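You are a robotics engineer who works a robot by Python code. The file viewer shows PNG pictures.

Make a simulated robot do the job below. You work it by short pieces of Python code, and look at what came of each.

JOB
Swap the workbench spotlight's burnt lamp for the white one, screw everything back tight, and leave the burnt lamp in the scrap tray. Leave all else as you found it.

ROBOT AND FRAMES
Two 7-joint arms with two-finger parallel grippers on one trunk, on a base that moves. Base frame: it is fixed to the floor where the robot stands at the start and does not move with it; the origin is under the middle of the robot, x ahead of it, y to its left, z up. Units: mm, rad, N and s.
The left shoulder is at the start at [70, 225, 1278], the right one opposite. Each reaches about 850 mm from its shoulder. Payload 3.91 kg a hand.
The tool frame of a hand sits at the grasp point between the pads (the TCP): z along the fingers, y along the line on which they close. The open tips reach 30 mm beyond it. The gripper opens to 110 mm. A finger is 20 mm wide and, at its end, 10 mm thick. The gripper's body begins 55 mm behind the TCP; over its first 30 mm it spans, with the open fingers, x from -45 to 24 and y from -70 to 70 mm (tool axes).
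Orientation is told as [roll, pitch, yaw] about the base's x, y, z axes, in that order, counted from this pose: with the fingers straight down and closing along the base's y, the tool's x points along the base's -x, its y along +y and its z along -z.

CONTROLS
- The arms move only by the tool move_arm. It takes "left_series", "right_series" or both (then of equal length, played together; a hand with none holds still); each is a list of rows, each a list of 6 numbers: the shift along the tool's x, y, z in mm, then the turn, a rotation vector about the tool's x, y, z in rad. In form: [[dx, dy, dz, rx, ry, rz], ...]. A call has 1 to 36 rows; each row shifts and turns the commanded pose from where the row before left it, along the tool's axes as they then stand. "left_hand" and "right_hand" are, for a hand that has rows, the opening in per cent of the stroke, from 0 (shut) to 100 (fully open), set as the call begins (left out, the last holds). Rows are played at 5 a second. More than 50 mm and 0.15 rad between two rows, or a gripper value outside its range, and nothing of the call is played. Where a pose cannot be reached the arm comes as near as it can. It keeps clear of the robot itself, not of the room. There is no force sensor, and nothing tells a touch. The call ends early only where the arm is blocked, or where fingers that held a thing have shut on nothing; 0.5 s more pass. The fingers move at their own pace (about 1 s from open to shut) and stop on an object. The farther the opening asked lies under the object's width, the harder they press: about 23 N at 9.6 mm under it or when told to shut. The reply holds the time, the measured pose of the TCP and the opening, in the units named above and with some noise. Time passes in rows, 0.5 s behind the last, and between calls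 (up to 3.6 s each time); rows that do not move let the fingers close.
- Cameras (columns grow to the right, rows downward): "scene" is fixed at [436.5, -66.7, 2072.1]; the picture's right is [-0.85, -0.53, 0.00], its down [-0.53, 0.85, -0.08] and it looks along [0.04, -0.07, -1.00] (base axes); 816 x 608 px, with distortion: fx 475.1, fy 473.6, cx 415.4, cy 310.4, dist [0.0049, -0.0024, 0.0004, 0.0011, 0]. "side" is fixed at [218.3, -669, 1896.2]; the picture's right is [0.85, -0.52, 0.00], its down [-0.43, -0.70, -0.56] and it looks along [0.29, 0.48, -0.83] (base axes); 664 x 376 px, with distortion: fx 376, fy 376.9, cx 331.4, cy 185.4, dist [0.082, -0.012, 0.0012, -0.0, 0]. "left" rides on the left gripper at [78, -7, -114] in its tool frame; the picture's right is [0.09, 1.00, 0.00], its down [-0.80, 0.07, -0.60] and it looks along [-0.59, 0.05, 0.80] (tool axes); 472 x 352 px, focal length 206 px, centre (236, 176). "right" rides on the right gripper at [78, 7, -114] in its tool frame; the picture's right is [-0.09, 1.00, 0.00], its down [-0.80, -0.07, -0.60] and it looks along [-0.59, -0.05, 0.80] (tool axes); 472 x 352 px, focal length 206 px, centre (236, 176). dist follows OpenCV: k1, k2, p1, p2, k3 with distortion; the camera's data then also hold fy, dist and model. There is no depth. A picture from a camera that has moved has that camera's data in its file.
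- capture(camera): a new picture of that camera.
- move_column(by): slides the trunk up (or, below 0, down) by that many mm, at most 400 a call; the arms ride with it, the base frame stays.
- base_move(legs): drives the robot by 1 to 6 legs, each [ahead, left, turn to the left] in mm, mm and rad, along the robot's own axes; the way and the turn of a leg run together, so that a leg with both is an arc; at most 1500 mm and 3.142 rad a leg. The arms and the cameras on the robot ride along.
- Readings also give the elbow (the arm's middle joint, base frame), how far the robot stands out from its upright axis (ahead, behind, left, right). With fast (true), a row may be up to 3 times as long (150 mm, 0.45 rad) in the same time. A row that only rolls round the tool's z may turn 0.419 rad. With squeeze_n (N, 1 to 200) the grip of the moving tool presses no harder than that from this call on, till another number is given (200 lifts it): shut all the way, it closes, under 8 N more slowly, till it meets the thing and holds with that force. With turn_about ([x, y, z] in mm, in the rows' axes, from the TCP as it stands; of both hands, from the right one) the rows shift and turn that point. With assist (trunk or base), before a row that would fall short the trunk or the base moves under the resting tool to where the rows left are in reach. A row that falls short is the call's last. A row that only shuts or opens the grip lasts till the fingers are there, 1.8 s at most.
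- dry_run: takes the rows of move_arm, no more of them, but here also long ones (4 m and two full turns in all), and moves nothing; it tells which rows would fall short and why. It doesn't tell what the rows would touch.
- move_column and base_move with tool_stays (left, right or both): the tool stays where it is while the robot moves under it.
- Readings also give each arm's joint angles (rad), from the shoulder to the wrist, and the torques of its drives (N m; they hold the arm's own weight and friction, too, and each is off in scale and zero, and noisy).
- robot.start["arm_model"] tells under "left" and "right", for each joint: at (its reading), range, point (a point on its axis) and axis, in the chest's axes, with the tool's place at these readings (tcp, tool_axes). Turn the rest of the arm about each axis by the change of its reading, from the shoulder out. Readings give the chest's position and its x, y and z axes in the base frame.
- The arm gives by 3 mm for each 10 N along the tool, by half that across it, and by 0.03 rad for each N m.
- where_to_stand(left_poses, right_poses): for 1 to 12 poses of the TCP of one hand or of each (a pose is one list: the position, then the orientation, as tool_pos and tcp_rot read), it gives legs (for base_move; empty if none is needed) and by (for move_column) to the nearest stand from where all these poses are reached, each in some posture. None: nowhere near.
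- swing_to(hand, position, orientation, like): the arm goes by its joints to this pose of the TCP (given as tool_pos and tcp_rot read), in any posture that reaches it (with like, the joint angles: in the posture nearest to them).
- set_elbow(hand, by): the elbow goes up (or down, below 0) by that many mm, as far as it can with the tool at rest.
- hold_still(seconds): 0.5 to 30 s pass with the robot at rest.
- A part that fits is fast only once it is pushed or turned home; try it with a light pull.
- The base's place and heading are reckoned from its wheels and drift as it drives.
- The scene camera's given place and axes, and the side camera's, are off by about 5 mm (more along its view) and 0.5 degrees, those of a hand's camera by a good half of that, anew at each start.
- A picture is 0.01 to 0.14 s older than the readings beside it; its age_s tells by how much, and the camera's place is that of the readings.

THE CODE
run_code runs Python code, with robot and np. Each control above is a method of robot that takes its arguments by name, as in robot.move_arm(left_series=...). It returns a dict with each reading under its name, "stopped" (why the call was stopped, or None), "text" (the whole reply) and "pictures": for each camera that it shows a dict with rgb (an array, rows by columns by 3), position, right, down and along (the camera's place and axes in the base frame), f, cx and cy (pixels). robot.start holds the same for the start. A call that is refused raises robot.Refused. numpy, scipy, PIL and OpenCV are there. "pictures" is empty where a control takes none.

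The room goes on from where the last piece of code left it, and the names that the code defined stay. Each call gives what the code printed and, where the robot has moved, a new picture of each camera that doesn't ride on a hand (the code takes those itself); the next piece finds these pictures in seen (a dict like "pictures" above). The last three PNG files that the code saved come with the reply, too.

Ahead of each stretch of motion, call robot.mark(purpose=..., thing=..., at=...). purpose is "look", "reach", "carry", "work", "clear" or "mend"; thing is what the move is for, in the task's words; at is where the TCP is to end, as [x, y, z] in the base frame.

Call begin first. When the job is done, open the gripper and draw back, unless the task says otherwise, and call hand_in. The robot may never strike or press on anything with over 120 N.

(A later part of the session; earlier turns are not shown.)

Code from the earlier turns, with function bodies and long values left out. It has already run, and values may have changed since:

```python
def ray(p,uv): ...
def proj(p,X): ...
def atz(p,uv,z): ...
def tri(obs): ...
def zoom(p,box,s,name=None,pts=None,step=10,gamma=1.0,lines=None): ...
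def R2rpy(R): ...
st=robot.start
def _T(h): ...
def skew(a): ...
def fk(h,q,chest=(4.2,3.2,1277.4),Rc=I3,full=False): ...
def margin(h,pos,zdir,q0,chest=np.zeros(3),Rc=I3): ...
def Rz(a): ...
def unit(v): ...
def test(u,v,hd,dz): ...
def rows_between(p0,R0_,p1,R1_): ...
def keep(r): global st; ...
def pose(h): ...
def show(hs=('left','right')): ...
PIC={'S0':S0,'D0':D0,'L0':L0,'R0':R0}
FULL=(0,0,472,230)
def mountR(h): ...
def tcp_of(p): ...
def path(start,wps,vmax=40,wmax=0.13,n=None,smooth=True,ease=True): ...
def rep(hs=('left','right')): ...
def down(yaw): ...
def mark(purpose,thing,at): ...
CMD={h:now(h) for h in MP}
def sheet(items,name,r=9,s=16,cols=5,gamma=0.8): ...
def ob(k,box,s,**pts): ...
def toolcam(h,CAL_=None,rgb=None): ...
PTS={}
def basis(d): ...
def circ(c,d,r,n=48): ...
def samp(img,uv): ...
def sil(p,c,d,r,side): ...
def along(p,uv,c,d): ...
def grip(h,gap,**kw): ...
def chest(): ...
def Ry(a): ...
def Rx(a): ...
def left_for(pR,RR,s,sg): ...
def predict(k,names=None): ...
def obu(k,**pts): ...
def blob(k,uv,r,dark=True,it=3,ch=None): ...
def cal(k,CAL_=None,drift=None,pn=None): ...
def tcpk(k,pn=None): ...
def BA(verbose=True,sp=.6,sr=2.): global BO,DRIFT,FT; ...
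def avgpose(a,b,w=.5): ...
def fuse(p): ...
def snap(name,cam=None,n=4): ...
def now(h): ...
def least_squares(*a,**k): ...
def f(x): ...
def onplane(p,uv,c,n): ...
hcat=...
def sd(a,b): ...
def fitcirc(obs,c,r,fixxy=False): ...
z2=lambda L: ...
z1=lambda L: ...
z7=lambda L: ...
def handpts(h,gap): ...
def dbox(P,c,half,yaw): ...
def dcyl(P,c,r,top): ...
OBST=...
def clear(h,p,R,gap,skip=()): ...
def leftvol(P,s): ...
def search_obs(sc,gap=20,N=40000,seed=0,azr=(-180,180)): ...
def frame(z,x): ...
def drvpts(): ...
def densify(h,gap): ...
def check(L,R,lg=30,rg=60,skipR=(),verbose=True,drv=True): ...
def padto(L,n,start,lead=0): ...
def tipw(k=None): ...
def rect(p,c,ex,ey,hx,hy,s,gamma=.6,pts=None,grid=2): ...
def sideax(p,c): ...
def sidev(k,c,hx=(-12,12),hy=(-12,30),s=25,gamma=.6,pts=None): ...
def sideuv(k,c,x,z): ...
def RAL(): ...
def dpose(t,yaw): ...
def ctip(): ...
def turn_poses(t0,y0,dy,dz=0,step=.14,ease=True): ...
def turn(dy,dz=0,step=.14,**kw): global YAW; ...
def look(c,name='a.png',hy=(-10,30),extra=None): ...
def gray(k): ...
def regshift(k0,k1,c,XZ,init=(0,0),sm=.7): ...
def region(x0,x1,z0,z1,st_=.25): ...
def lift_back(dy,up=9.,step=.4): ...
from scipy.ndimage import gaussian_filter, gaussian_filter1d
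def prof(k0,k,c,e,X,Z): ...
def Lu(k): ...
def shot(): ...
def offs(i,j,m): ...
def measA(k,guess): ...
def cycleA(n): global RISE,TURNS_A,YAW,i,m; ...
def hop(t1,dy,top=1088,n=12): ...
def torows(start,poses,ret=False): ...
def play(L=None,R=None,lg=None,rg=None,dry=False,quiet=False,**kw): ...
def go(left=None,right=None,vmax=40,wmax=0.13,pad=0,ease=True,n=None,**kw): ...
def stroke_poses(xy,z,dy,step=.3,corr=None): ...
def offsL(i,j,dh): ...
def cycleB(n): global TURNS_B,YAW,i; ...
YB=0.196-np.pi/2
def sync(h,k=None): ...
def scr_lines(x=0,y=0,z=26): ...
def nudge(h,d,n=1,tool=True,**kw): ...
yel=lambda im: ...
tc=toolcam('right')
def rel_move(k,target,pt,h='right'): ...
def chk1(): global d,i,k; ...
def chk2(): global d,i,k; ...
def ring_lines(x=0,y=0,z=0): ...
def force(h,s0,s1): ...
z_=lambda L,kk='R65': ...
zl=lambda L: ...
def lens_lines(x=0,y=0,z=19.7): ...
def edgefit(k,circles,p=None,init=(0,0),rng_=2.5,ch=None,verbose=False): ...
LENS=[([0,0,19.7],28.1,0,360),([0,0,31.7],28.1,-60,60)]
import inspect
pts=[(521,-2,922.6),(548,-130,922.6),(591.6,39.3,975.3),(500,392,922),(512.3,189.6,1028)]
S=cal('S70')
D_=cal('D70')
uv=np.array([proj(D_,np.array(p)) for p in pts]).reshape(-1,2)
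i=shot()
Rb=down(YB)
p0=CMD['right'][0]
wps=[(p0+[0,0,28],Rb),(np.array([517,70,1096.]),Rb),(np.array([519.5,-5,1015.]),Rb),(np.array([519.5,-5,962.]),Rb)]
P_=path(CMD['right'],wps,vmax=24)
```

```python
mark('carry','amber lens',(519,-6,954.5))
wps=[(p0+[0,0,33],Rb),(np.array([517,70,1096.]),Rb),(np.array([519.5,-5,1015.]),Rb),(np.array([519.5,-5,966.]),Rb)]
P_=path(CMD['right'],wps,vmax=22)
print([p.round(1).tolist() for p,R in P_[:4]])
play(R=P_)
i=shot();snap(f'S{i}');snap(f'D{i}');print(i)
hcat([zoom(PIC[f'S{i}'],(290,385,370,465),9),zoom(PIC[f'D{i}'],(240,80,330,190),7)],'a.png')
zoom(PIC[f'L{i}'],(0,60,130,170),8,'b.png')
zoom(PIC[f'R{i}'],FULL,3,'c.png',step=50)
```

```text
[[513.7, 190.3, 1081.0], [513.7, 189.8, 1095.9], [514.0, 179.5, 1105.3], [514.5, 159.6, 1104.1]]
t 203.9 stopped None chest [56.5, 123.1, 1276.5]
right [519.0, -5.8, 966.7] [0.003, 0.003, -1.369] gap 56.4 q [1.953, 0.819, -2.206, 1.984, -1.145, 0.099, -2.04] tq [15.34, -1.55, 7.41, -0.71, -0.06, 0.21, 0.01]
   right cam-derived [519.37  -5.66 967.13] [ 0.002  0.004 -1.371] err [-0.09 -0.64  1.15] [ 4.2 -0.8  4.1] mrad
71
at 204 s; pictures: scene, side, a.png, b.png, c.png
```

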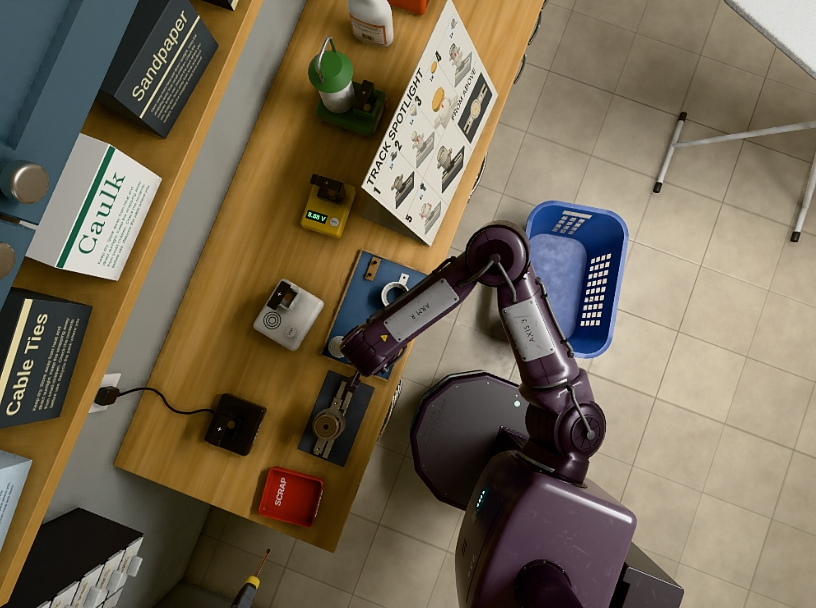

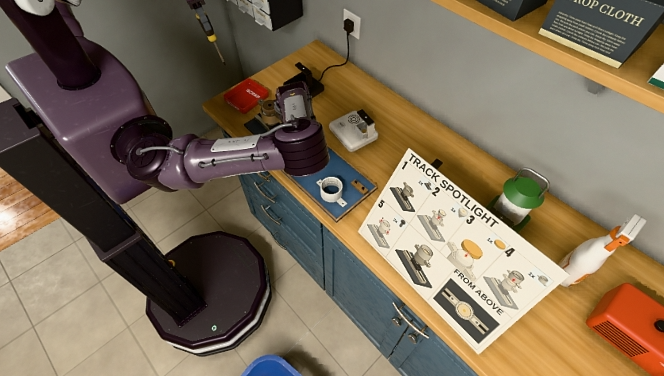

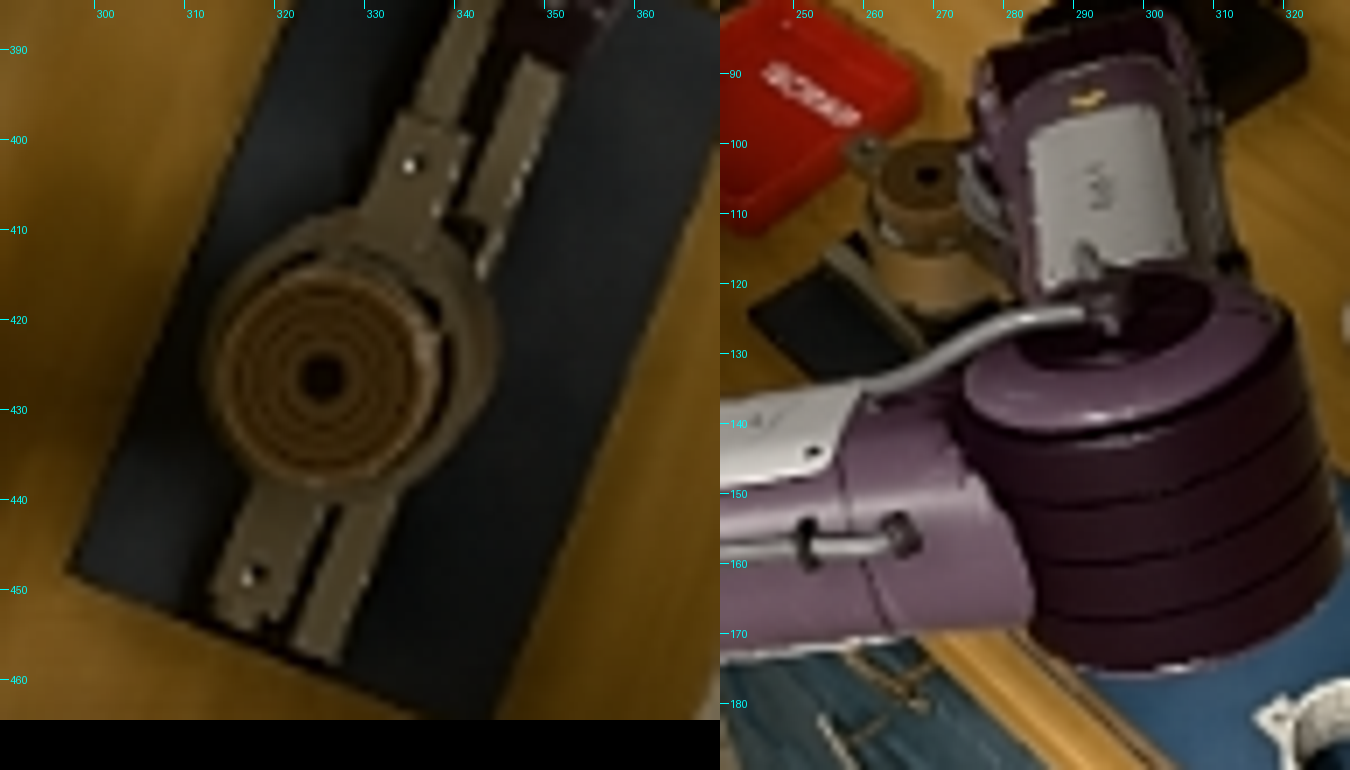

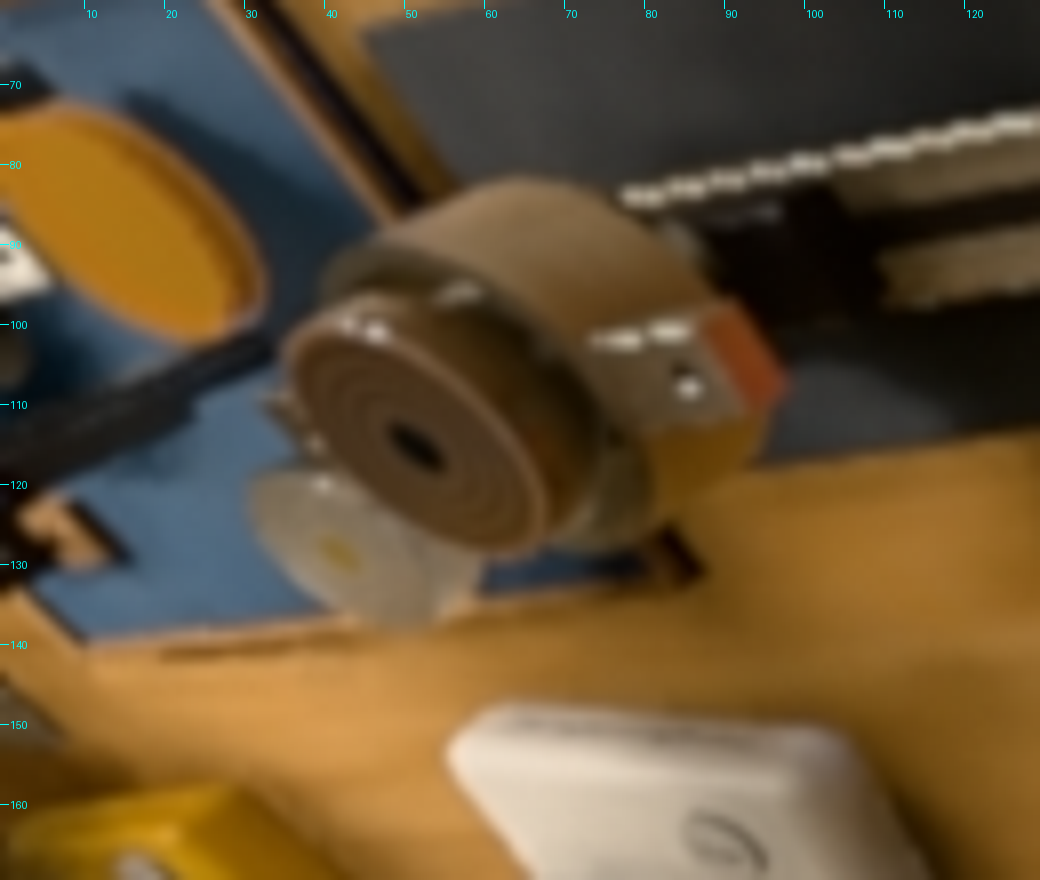

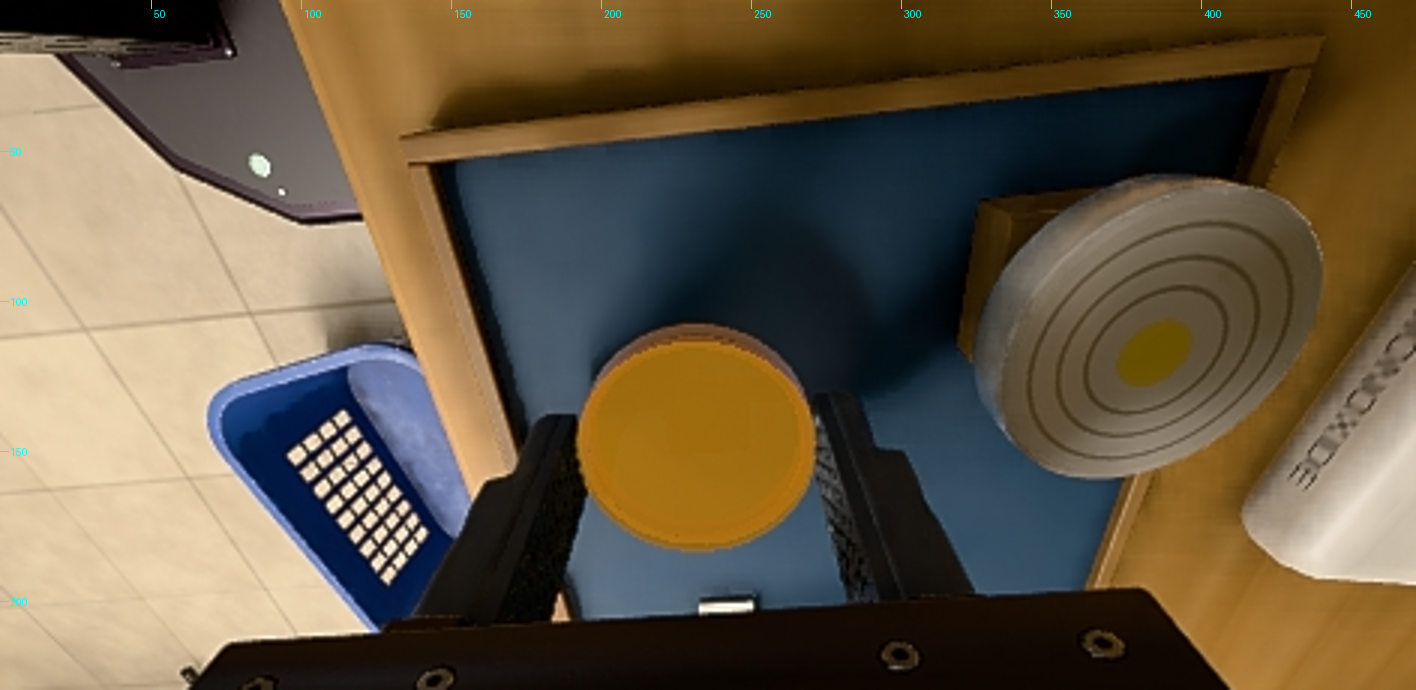

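```python
s0=st
p,R=CMD['right']
play(R=[(p+[0,0,-7],R),(p+[0,0,-11],R),(p+[0,0,-12.6],R)])
print(force('right',s0,st).round(1))
i=shot();print(i,tcpk(f'R{i}')[0])
hcat([zoom(PIC['R71'],(160,80,310,200),5),zoom(PIC[f'R{i}'],(160,80,310,200),5)],'a.png')
hcat([zoom(PIC['L71'],(0,60,70,130),9),zoom(PIC[f'L{i}'],(0,60,70,130),9)],'b.png')
```

```text
t 204.9 stopped None chest [56.8, 124.7, 1276.7]
right [518.7, -6.2, 953.8] [0.004, 0.003, -1.369] gap 56.4 q [1.922, 0.81, -2.215, 1.969, -1.121, 0.073, -2.046] tq [13.72, -1.95, 6.99, -0.61, 0.19, 0.36, -0.09]
   right cam-derived [518.44  -6.01 953.27] [ 0.004  0.004 -1.37 ] err [-1.03 -0.99 -0.12] [ 4.7 -3.3  4.5] mrad
[ 0.4 -1.2  3.6]
72 [518.439  -6.012 953.268]
at 205 s; pictures: scene, side, a.png, b.png
```

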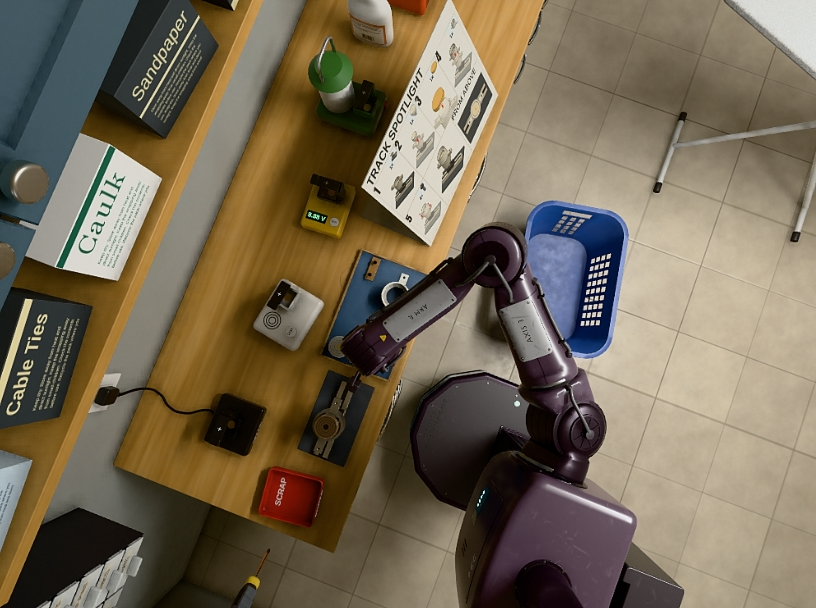

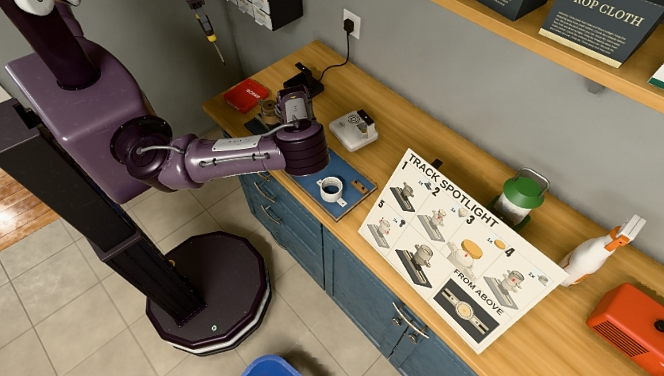

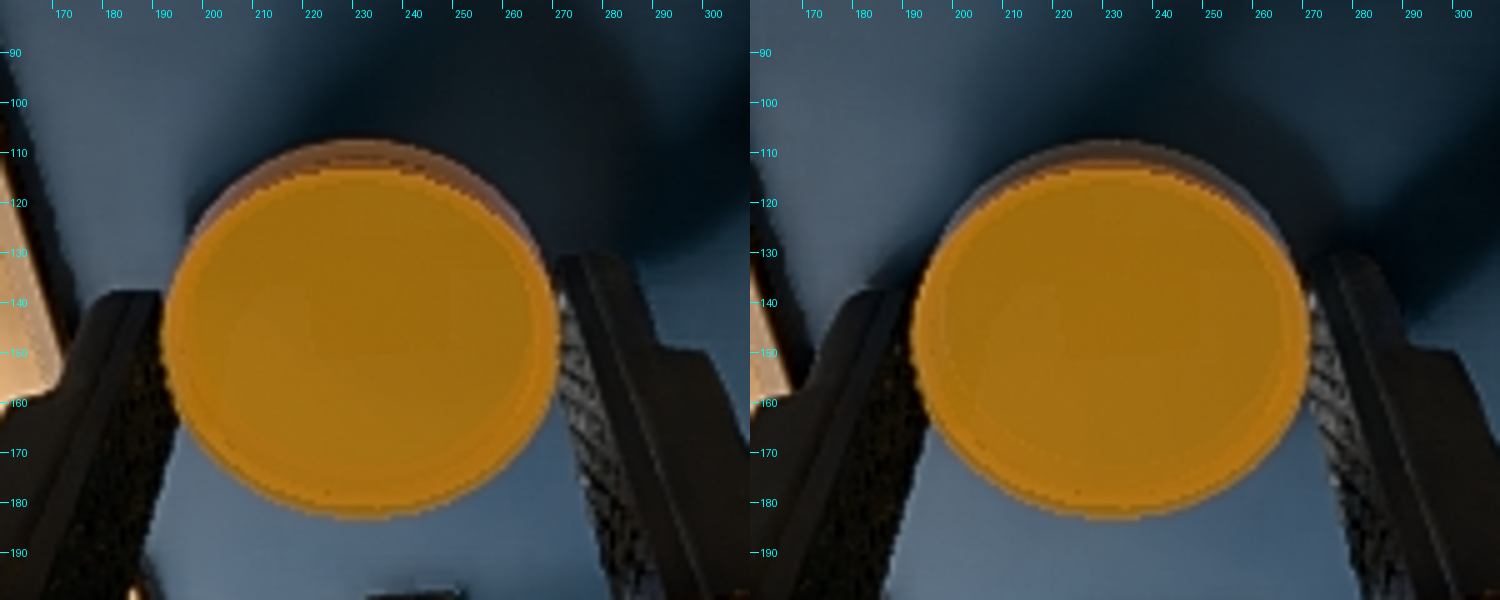

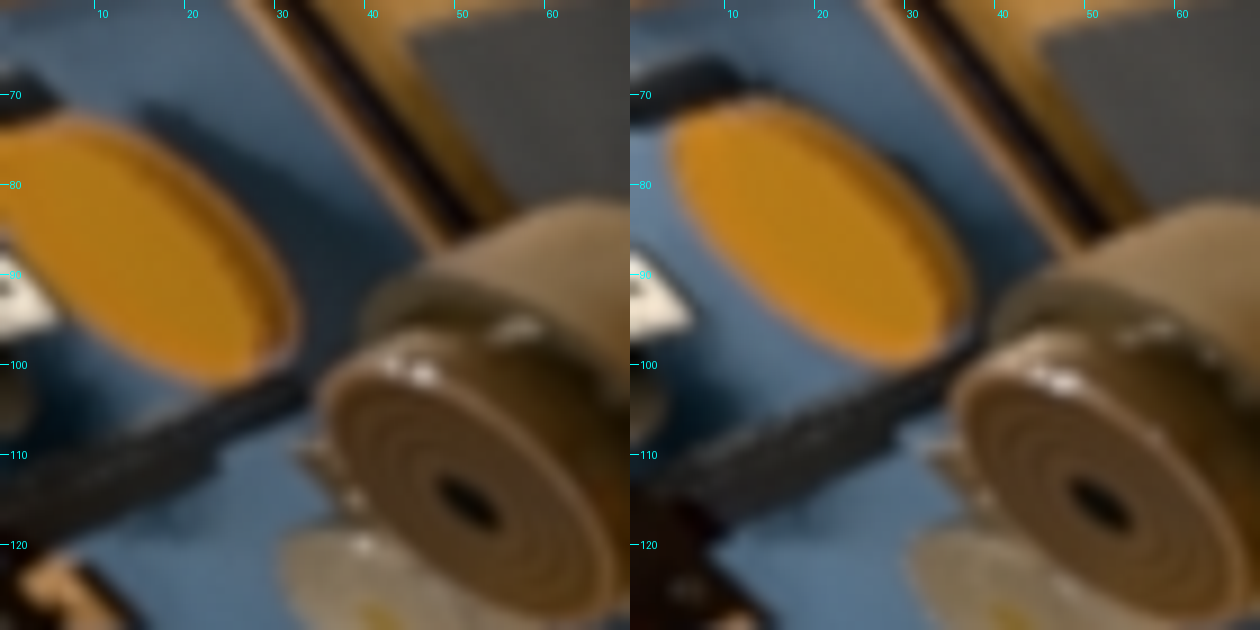

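```python
PUT_LE='R72'; PUT_LE_CMD=CMD['right']
mark('clear','amber lens',CMD['right'][0]+[0,0,40])
grip('right',70)
i=shot(); REL_LE=f'R{i}'; print(i)
hcat([zoom(PIC['R72'],(160,80,310,200),5),zoom(PIC[f'R{i}'],(160,80,310,200),5)],'a.png')
print(LENS)
```

```text
t 205.4 stopped None chest [57.4, 124.0, 1276.8]
right [519.1, -4.4, 953.9] [0.003, 0.003, -1.369] gap 70.1 q [1.92, 0.806, -2.215, 1.967, -1.121, 0.073, -2.046] tq [15.65, -1.5, 6.95, -1.16, 0.03, 0.25, 0.08]
   right cam-derived [519.14  -4.54 953.11] [ 0.002  0.003 -1.37 ] err [-0.33  0.49 -0.28] [ 3.9 -1.1  5.1] mrad
73
[([0, 0, 19.7], 28.1, 0, 360), ([0, 0, 31.7], 28.1, -60, 60)]
at 205 s; pictures: scene, side, a.png
```

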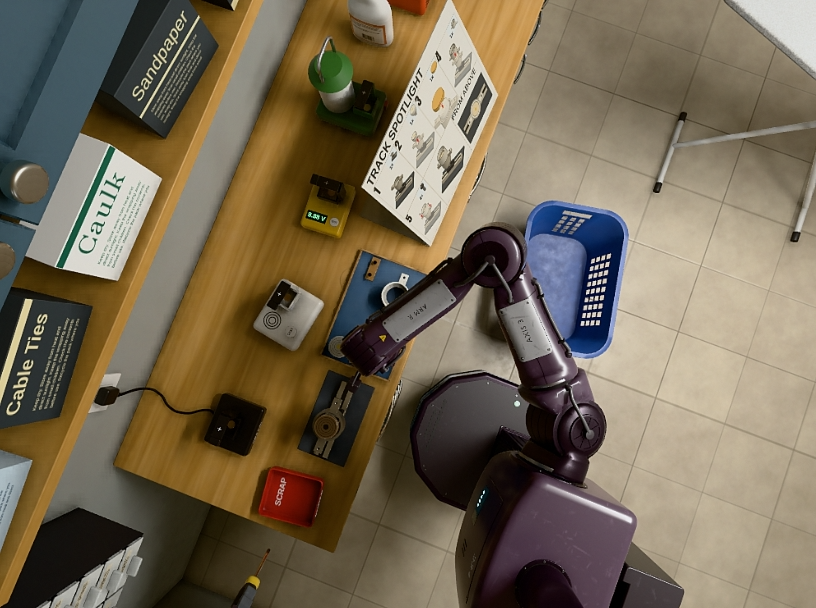

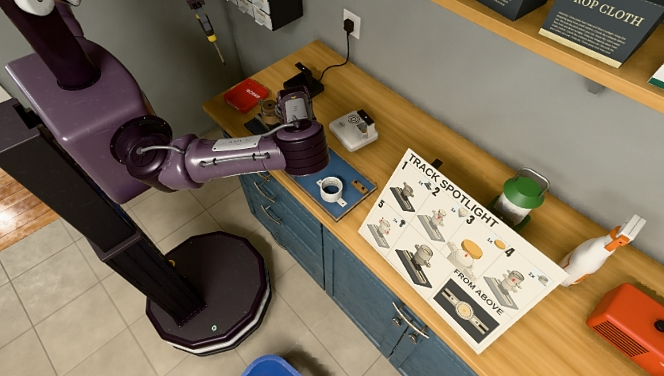

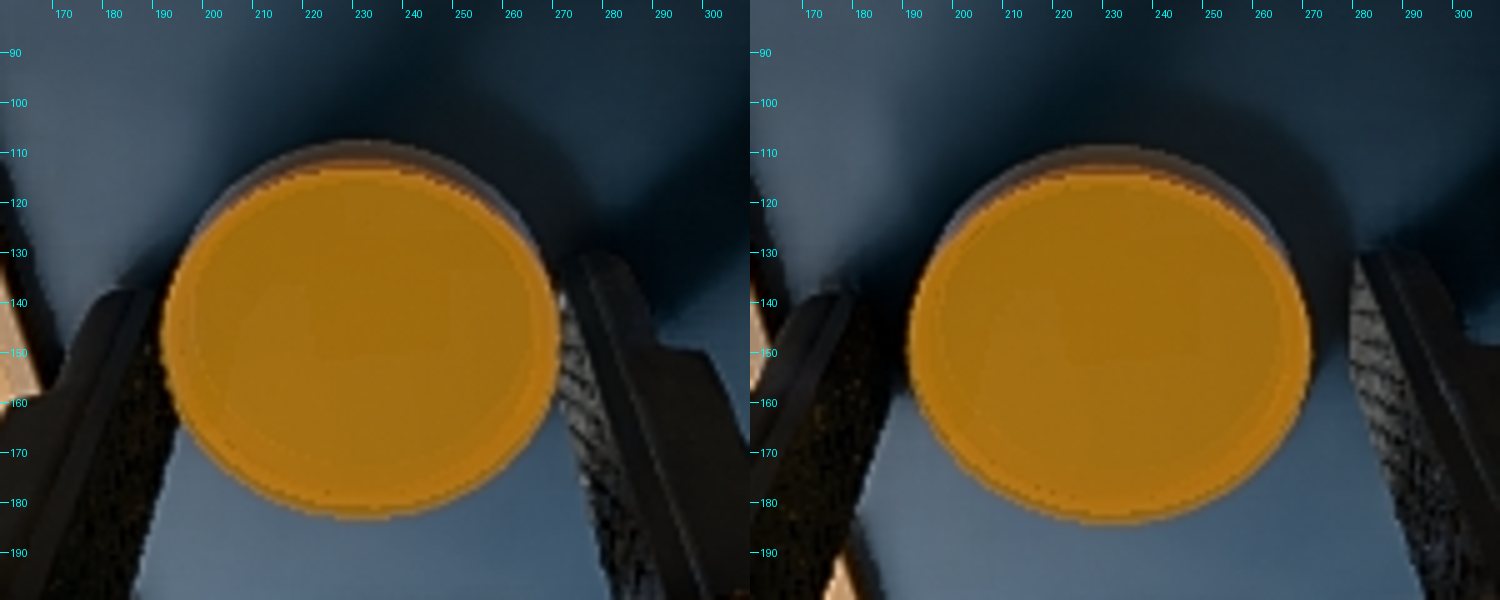

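```python
obs=[('S71',blob('S71',(325.1,426),4.5)),('D71',blob('D71',(269,104.5),3)),('L71',blob('L71',(51,115.2),6))]
print(obs); print(tri([(cal(k),uv) for k,uv in obs]))
ye=lambda im:(im[...,0]+im[...,1])/2-im[...,2]
obs=[('S70',blob('S70',(338.7,346.3),4.5,False,ch=ye)),('D70',blob('D70',(315.2,140.4),3.5,False,ch=ye)),('R71',blob('R71',(384,117),18,False,ch=ye))]
for k in ('R72','R73'): obs.append((k,blob(k,proj(cal(k),PTS['W'])[0],20,False,ch=ye)))
print(obs); print(tri([(cal(k),uv) for k,uv in obs]))
# tray
S=cal('S71')
zoom(PIC['S71'],(250,455,335,540),11,'a.png')
zoom(PIC['L71'],(140,25,255,140),8,'b.png')
zoom(PIC['D70'],(330,135,560,365),5,'c.png')
```

```text
[('S71', array([325.379, 426.506])), ('D71', array([269.316, 104.615])), ('L71', array([ 51.616, 115.477]))]
(array([ 512.401,  189.887, 1045.911]), [array([-0.1,  0.1]), array([-0.2,  0.3]), array([0.1, 0.6])])
[('S70', array([338.66, 346.24])), ('D70', array([315.343, 140.318])), ('R71', array([384.358, 117.269])), ('R72', array([399.473, 129.117])), ('R73', array([400.321, 130.658]))]
(array([591.774,  39.293, 974.627]), [array([ 0., -0.]), array([-0.1,  0.2]), array([-1.2,  0.1]), array([ 3.8, -1. ]), array([-0.1,  0.7])])
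at 205 s; pictures: a.png, b.png, c.png
```

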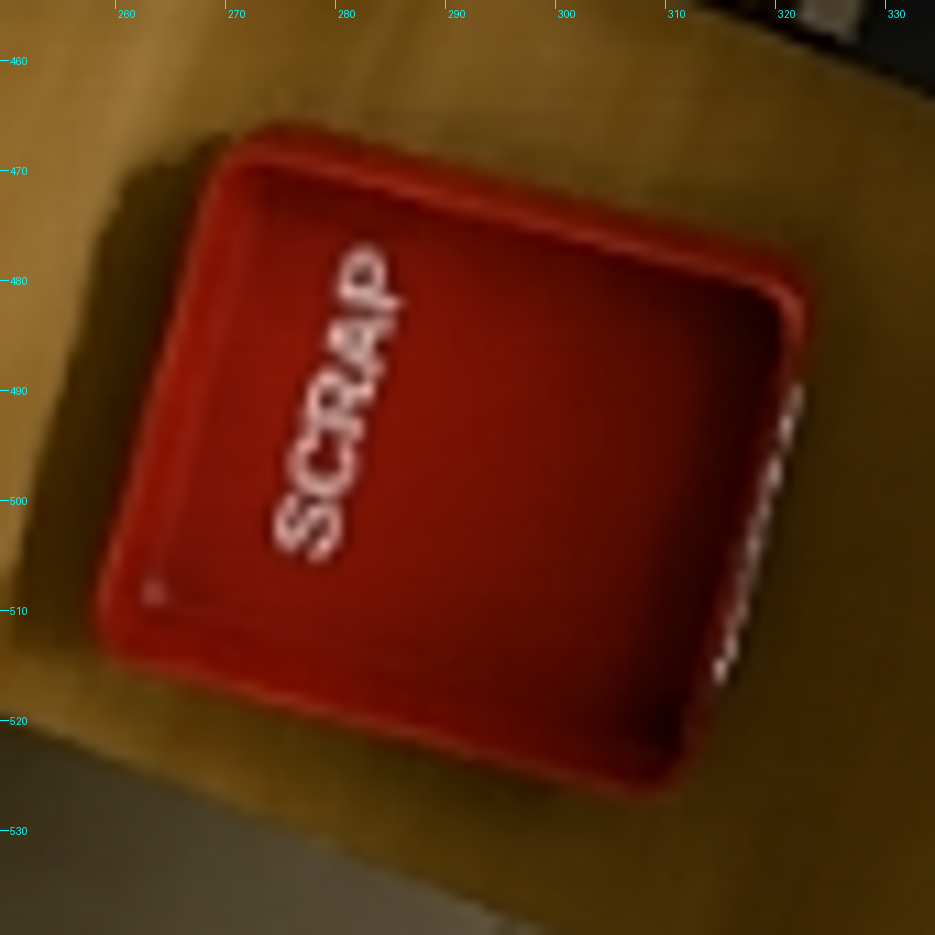

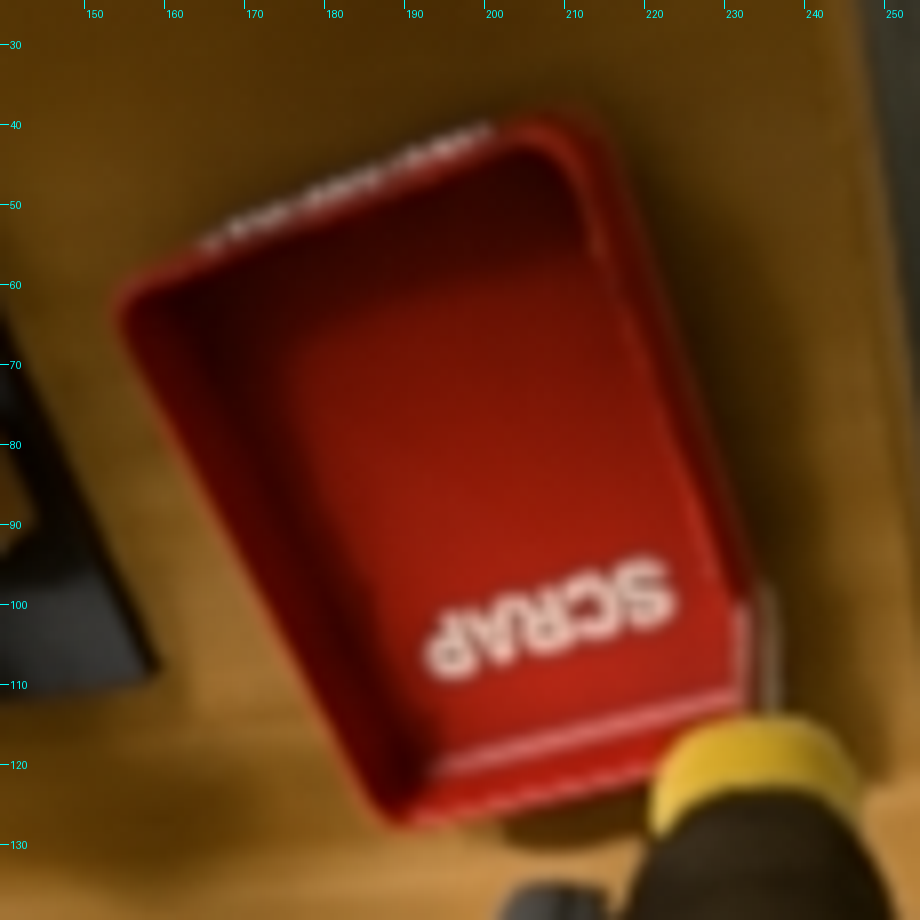

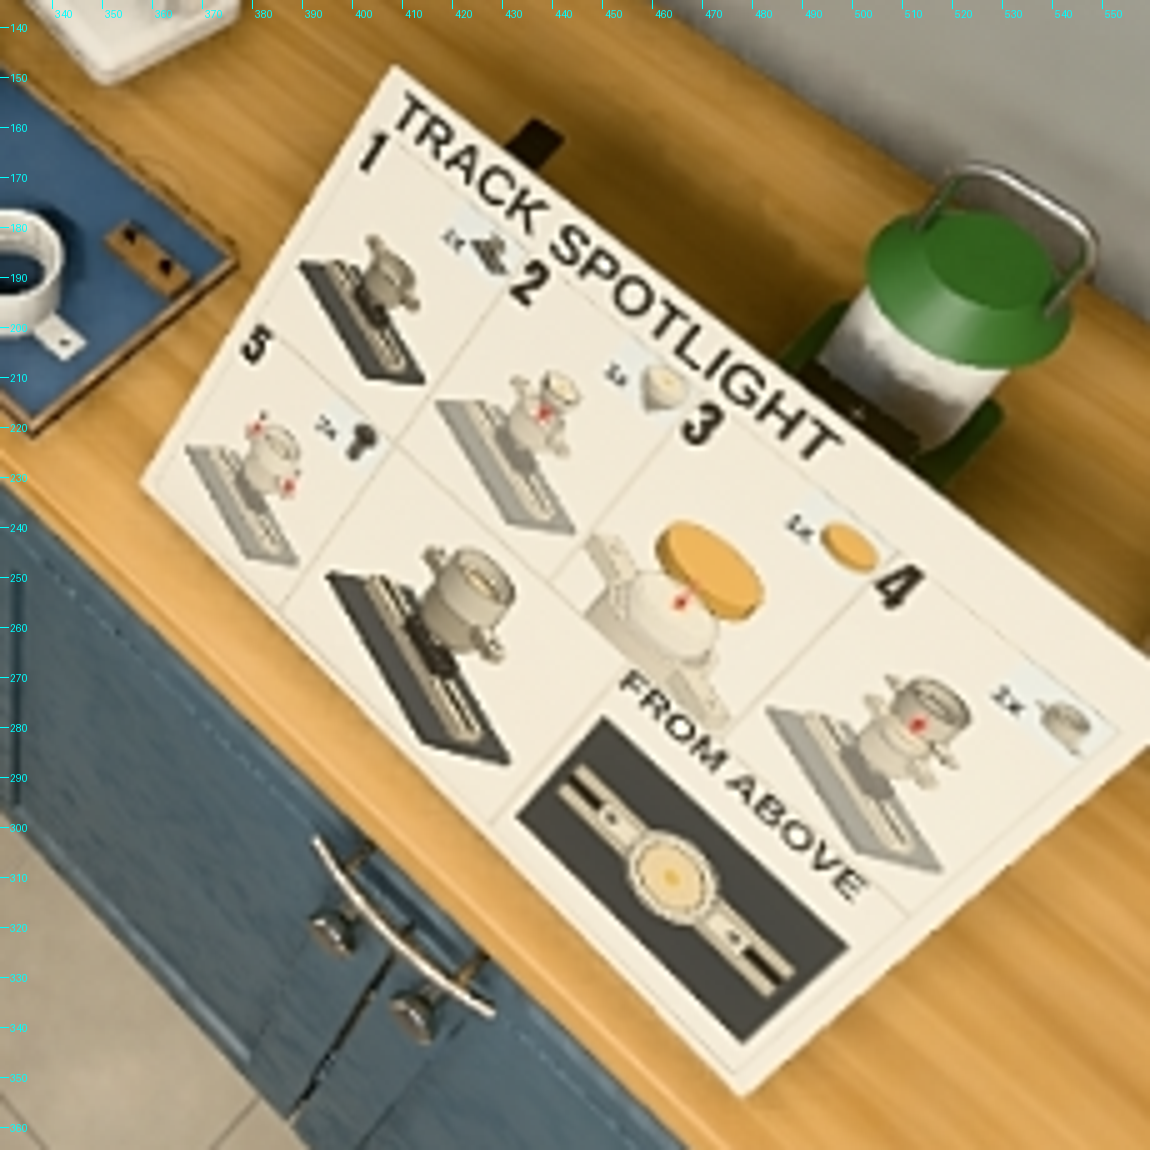

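```python
BL=np.array([512.4,189.7,1046.])
p0=CMD['right'][0]
wps=[(p0+[0,0,55],Rb),(np.array([517,80,1094.]),Rb),(np.array([513.2,190.6,1098.]),Rb),(np.array([513.2,190.6,1074.]),Rb)]
P_=path(CMD['right'],wps,vmax=28)
print([p.round(0).tolist() for p,R in P_])
mark('reach','burnt lamp',(512.4,189.7,1062))
play(R=P_)
i=shot();print(i); LAMP_HOVER=f'R{i}'
p,R=tcpk(f'R{i}'); b=R.T@(BL-p); print(b)
zoom(PIC[f'R{i}'],(150,30,320,200),6,'a.png',lines=[proj(tc,circ(b,[0,0,1],24.5))])
```

```text
[[519.0, -5.0, 962.0], [519.0, -5.0, 981.0], [519.0, -2.0, 1006.0], [519.0, 12.0, 1025.0], [518.0, 30.0, 1043.0], [518.0, 48.0, 1061.0], [517.0, 66.0, 1079.0], [517.0, 86.0, 1092.0], [516.0, 110.0, 1095.0], [515.0, 136.0, 1096.0], [514.0, 161.0, 1097.0], [513.0, 183.0, 1094.0], [513.0, 191.0, 1083.0], [513.0, 191.0, 1074.0]]
t 209.3 stopped None chest [56.9, 125.1, 1276.9]
right [513.2, 188.3, 1074.3] [0.003, 0.001, -1.369] gap 70.1 q [2.101, 0.237, -2.019, 1.716, -1.18, 0.459, -1.691] tq [16.81, 3.14, 6.8, -2.98, 0.11, 0.06, -0.01]
   right cam-derived [ 513.8   188.83 1074.1 ] [ 0.003  0.001 -1.37 ] err [ 0.57 -1.81  0.07] [ 1.8 -2.4  4.9] mrad
74
[ 1.102 -1.277 28.102]
at 209 s; pictures: scene, side, a.png
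```

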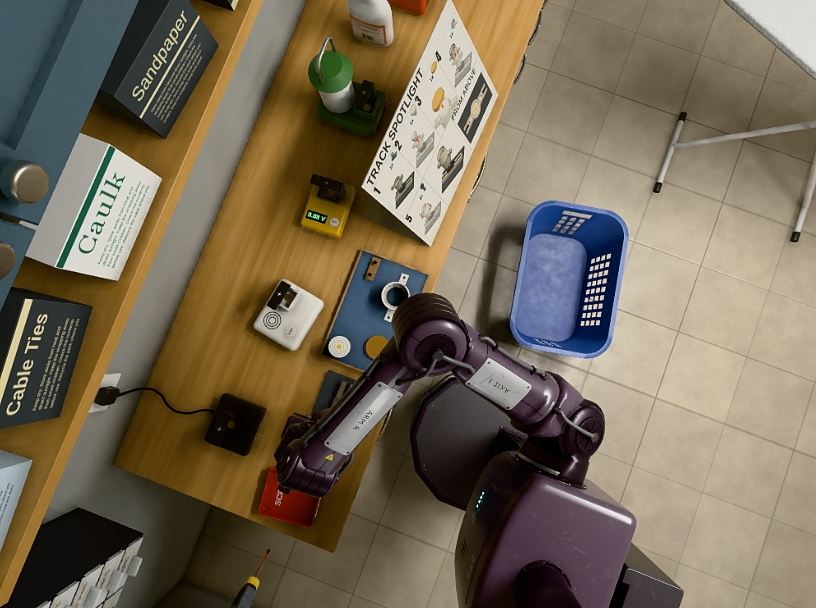

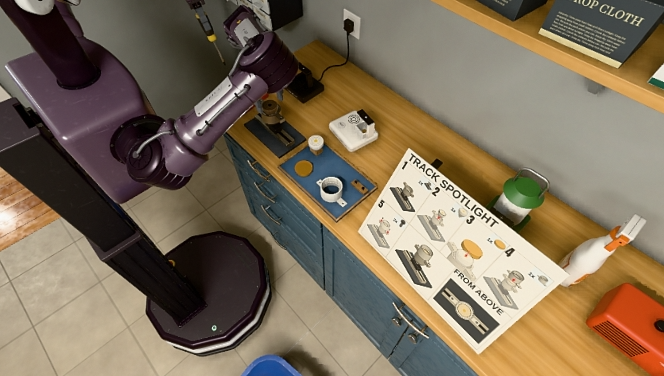

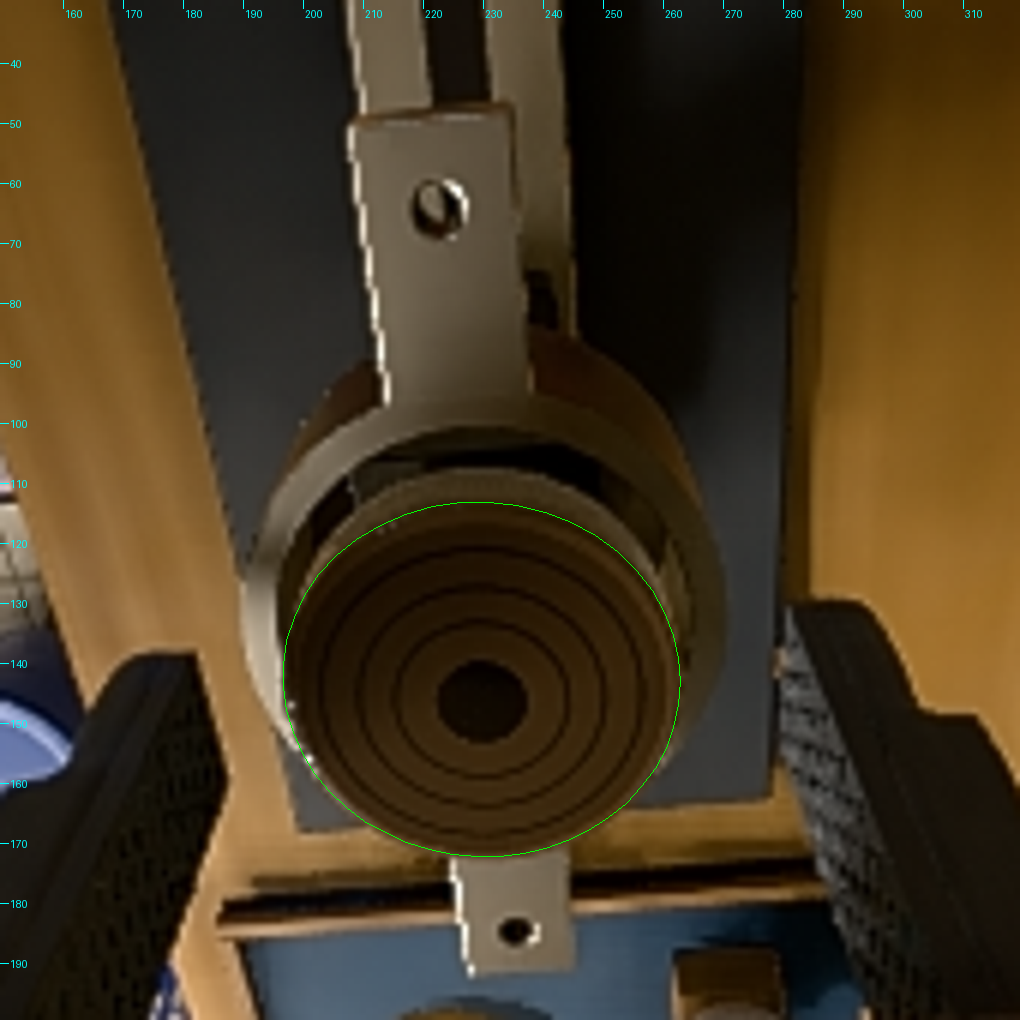

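```python
def ringpts(k,c,r,w=1.6,cam=None):
    cam=cam or tc; g=gaussian_filter(np.log(PIC[k]['rgb'].astype(float).mean(2)+5),.5); out=[]
    for a in np.radians(np.arange(0,360,6)):
        n=np.array([np.cos(a),np.sin(a),0]); t=np.arange(-w,w+.01,.1); uv=proj(cam,np.array(c)+np.outer(r+t,n)); v=samp(g,uv)
        v=v-np.linspace(v[0],v[-1],len(v)); wt=np.clip(-v-0.4*(-v).max(),0,None)
        if wt.sum()>0: out.append((uv*wt[:,None]).sum(0)/wt.sum())
    return np.array(out)
def atz_tool(uv,z,cam=None):
    o,d=ray(cam or tc,uv); return o+d*(z-o[2])/d[2]
def cfit(P):
    s=least_squares(lambda x:np.linalg.norm(P[:,:2]-x[:2],axis=1)-x[2],[*P[:,:2].mean(0),10],loss='soft_l1',f_scale=.1); return s.x,np.std(s.fun)
for r in (11,15.3,20):
    uv=ringpts('R74',b,r); print(cfit(np.array([atz_tool(u,28.1) for u in uv])))
nudge('right',(0.9,-1.2,12),n=2)
i=shot();print(i); LAMP_OPEN=f'R{i}'
p,R=tcpk(f'R{i}'); b=R.T@(BL-p); print(b)
for r in (11,15.3,20):
    uv=ringpts(f'R{i}',b,r); print(cfit(np.array([atz_tool(u,b[2]) for u in uv])))
zoom(PIC[f'R{i}'],(150,40,320,210),6,'a.png',lines=[proj(tc,circ(b,[0,0,1],24.5))])
zoom(PIC[f'L{i}'],(0,60,130,170),8,'b.png')
```

```text
(array([ 0.209, -1.372, 10.739]), np.float64(0.10260657895690035))
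(array([ 0.216, -1.398, 15.224]), np.float64(0.09300370484512431))
(array([ 0.215, -1.371, 19.895]), np.float64(0.09430773733629867))
t 210.1 stopped None chest [57.0, 125.2, 1276.9]
right [510.9, 190.3, 1062.0] [0.003, 0.001, -1.369] gap 70.1 q [2.079, 0.23, -2.026, 1.719, -1.168, 0.435, -1.681] tq [17.25, 2.09, 7.71, -3.97, 0.12, 0.07, 0.04]
   right cam-derived [ 511.3   189.9  1062.14] [ 0.003  0.001 -1.37 ] err [-0.58 -1.39  0.11] [ 2.  -2.5  4.7] mrad
75
[-0.436  0.993 16.143]
(array([-0.465,  0.304, 10.686]), np.float64(0.07806994306922381))
(array([-0.461,  0.28 , 15.169]), np.float64(0.07308223504431323))
(array([-0.442,  0.309, 19.819]), np.float64(0.07355955674294241))
at 210 s; pictures: scene, side, a.png, b.png
```

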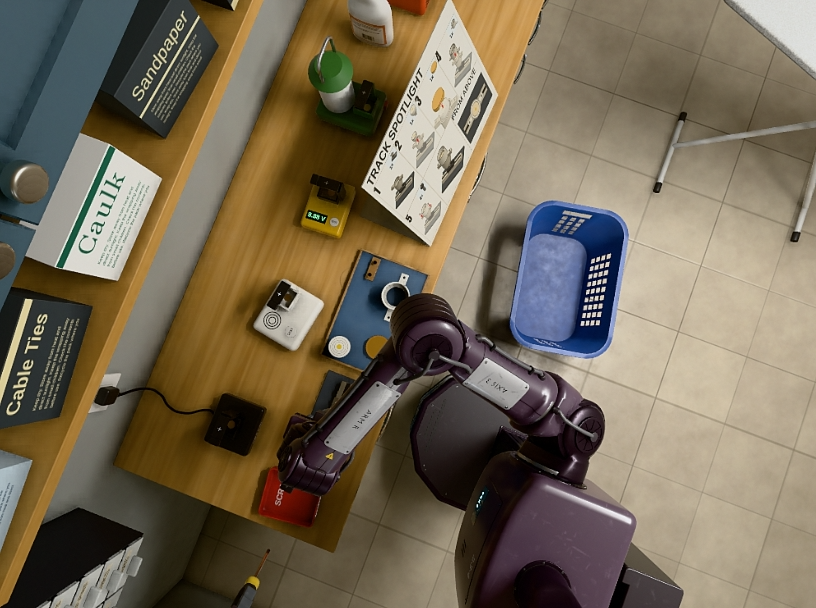

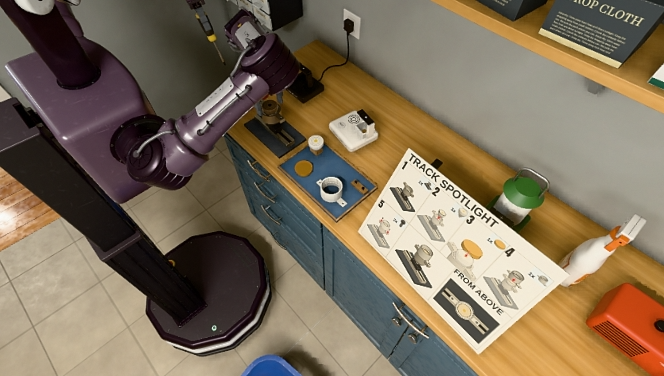

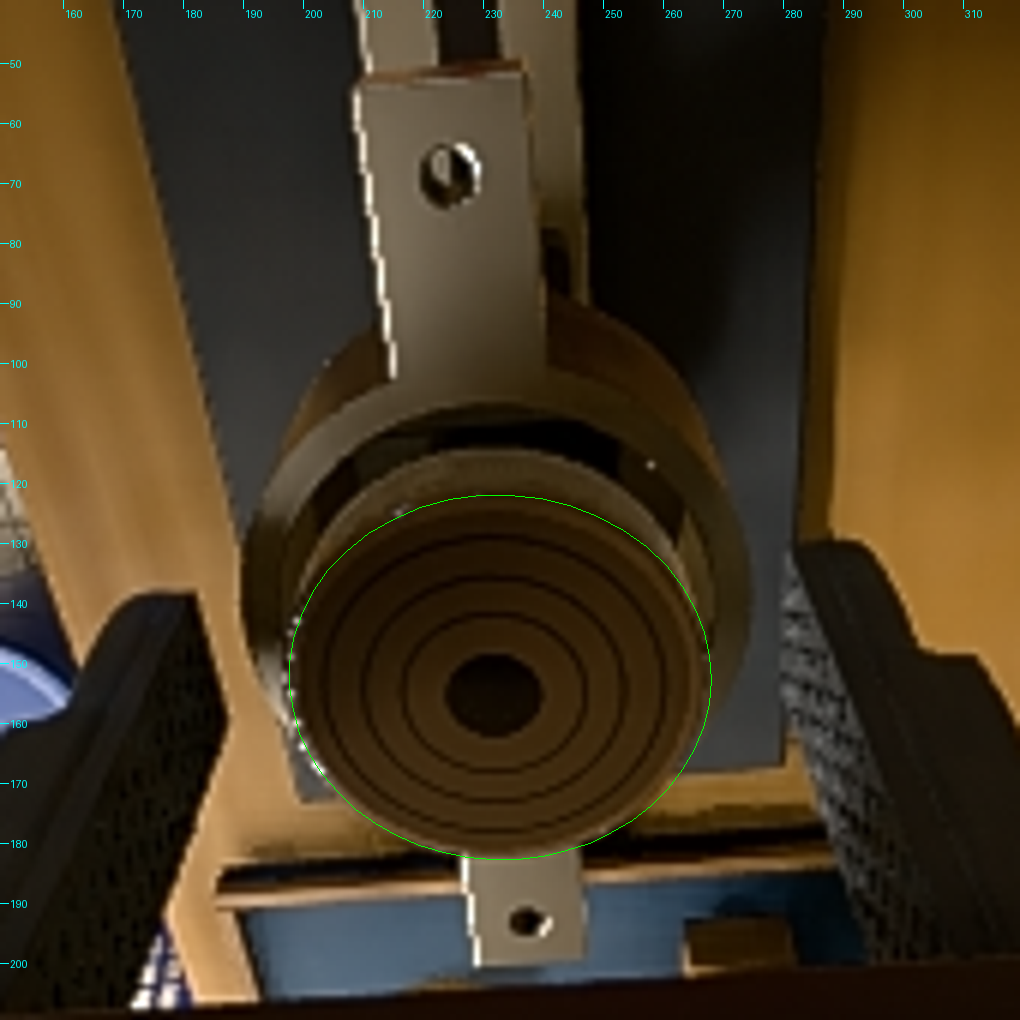

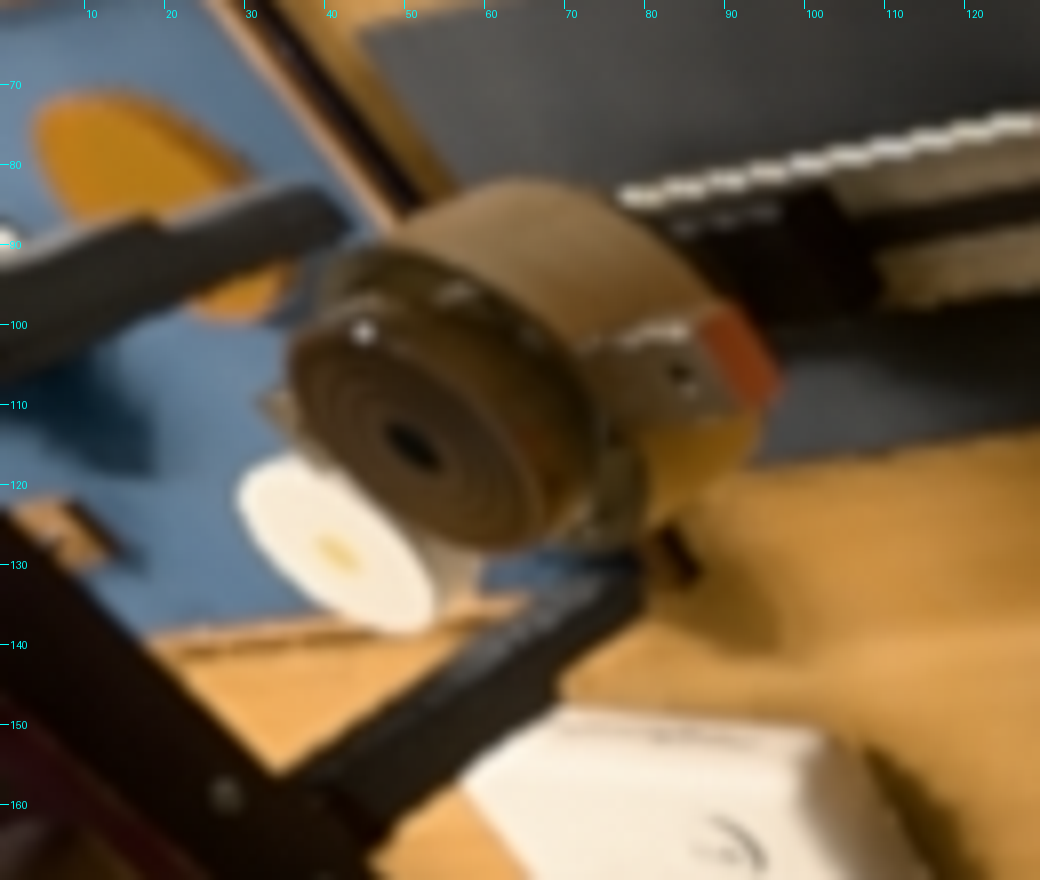

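```python
RR_=(10.69,15.17,19.82)
def lampfit(k,c,cam=None):
    c=np.array(c,float)
    for it in range(2):
        U=[ringpts(k,c,r,cam=cam) for r in RR_]
        def f(x): return np.concatenate([np.linalg.norm(np.array([atz_tool(u,x[2],cam) for u in uv])[:,:2]-x[:2],axis=1)-r for uv,r in zip(U,RR_)])
        s=least_squares(f,c,loss='soft_l1',f_scale=.1); c=s.x
    return c,round(float(np.std(s.fun)),2)
print(lampfit('R75',b),lampfit('R74',(0.2,-1.4,28)))
grip('right',0,squeeze_n=20)
i=shot();GRIP_BL=f'R{i}';GBL_CMD=CMD['right'];s0=st;print(i,lampfit(GRIP_BL,b))
mark('work','burnt lamp',(512.4,189.7,1066))
nudge('right',(0,0,-3),n=2)
i=shot();print(i,lampfit(f'R{i}',b),force('right',s0,st).round(1))
hcat([zoom(PIC[k],(170,40,300,210),5) for k in (GRIP_BL,f'R{i}')],'a.png')
hcat([zoom(PIC[f'L{j}'],(20,70,110,150),8) for j in (i-1,i)],'b.png')
```

```text
(array([-0.535,  0.262, 16.27 ]), 0.07) (array([ 0.435, -1.336, 27.615]), 0.09)
t 211.3 stopped None chest [57.4, 124.9, 1276.9]
right [511.1, 190.4, 1061.8] [0.0, -0.001, -1.372] gap 48.6 q [2.079, 0.227, -2.026, 1.717, -1.169, 0.435, -1.679] tq [17.04, 1.74, 7.89, -3.5, 0.01, 0.71, -0.05]
   right cam-derived [ 511.2   190.47 1061.69] [ 0.002 -0.001 -1.371] err [-0.68 -0.82 -0.34] [-0.6 -1.7  3.8] mrad
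76 (array([-0.727,  0.195, 15.68 ]), 0.08)
t 212.6 stopped None chest [57.1, 125.2, 1276.9]
right [511.2, 191.1, 1064.0] [0.0, -0.001, -1.372] gap 48.6 q [2.084, 0.229, -2.023, 1.719, -1.175, 0.44, -1.679] tq [17.07, 2.87, 7.1, -2.85, 0.09, 0.25, 0.03]
   right cam-derived [ 511.15  190.8  1063.66] [ 0.002 -0.001 -1.371] err [-0.73 -0.49 -1.37] [-0.8 -2.1  3.9] mrad
77 (array([-0.758,  0.182, 15.708]), 0.08) [-2.1 -0.3  2.2]
at 213 s; pictures: scene, side, a.png, b.png
```

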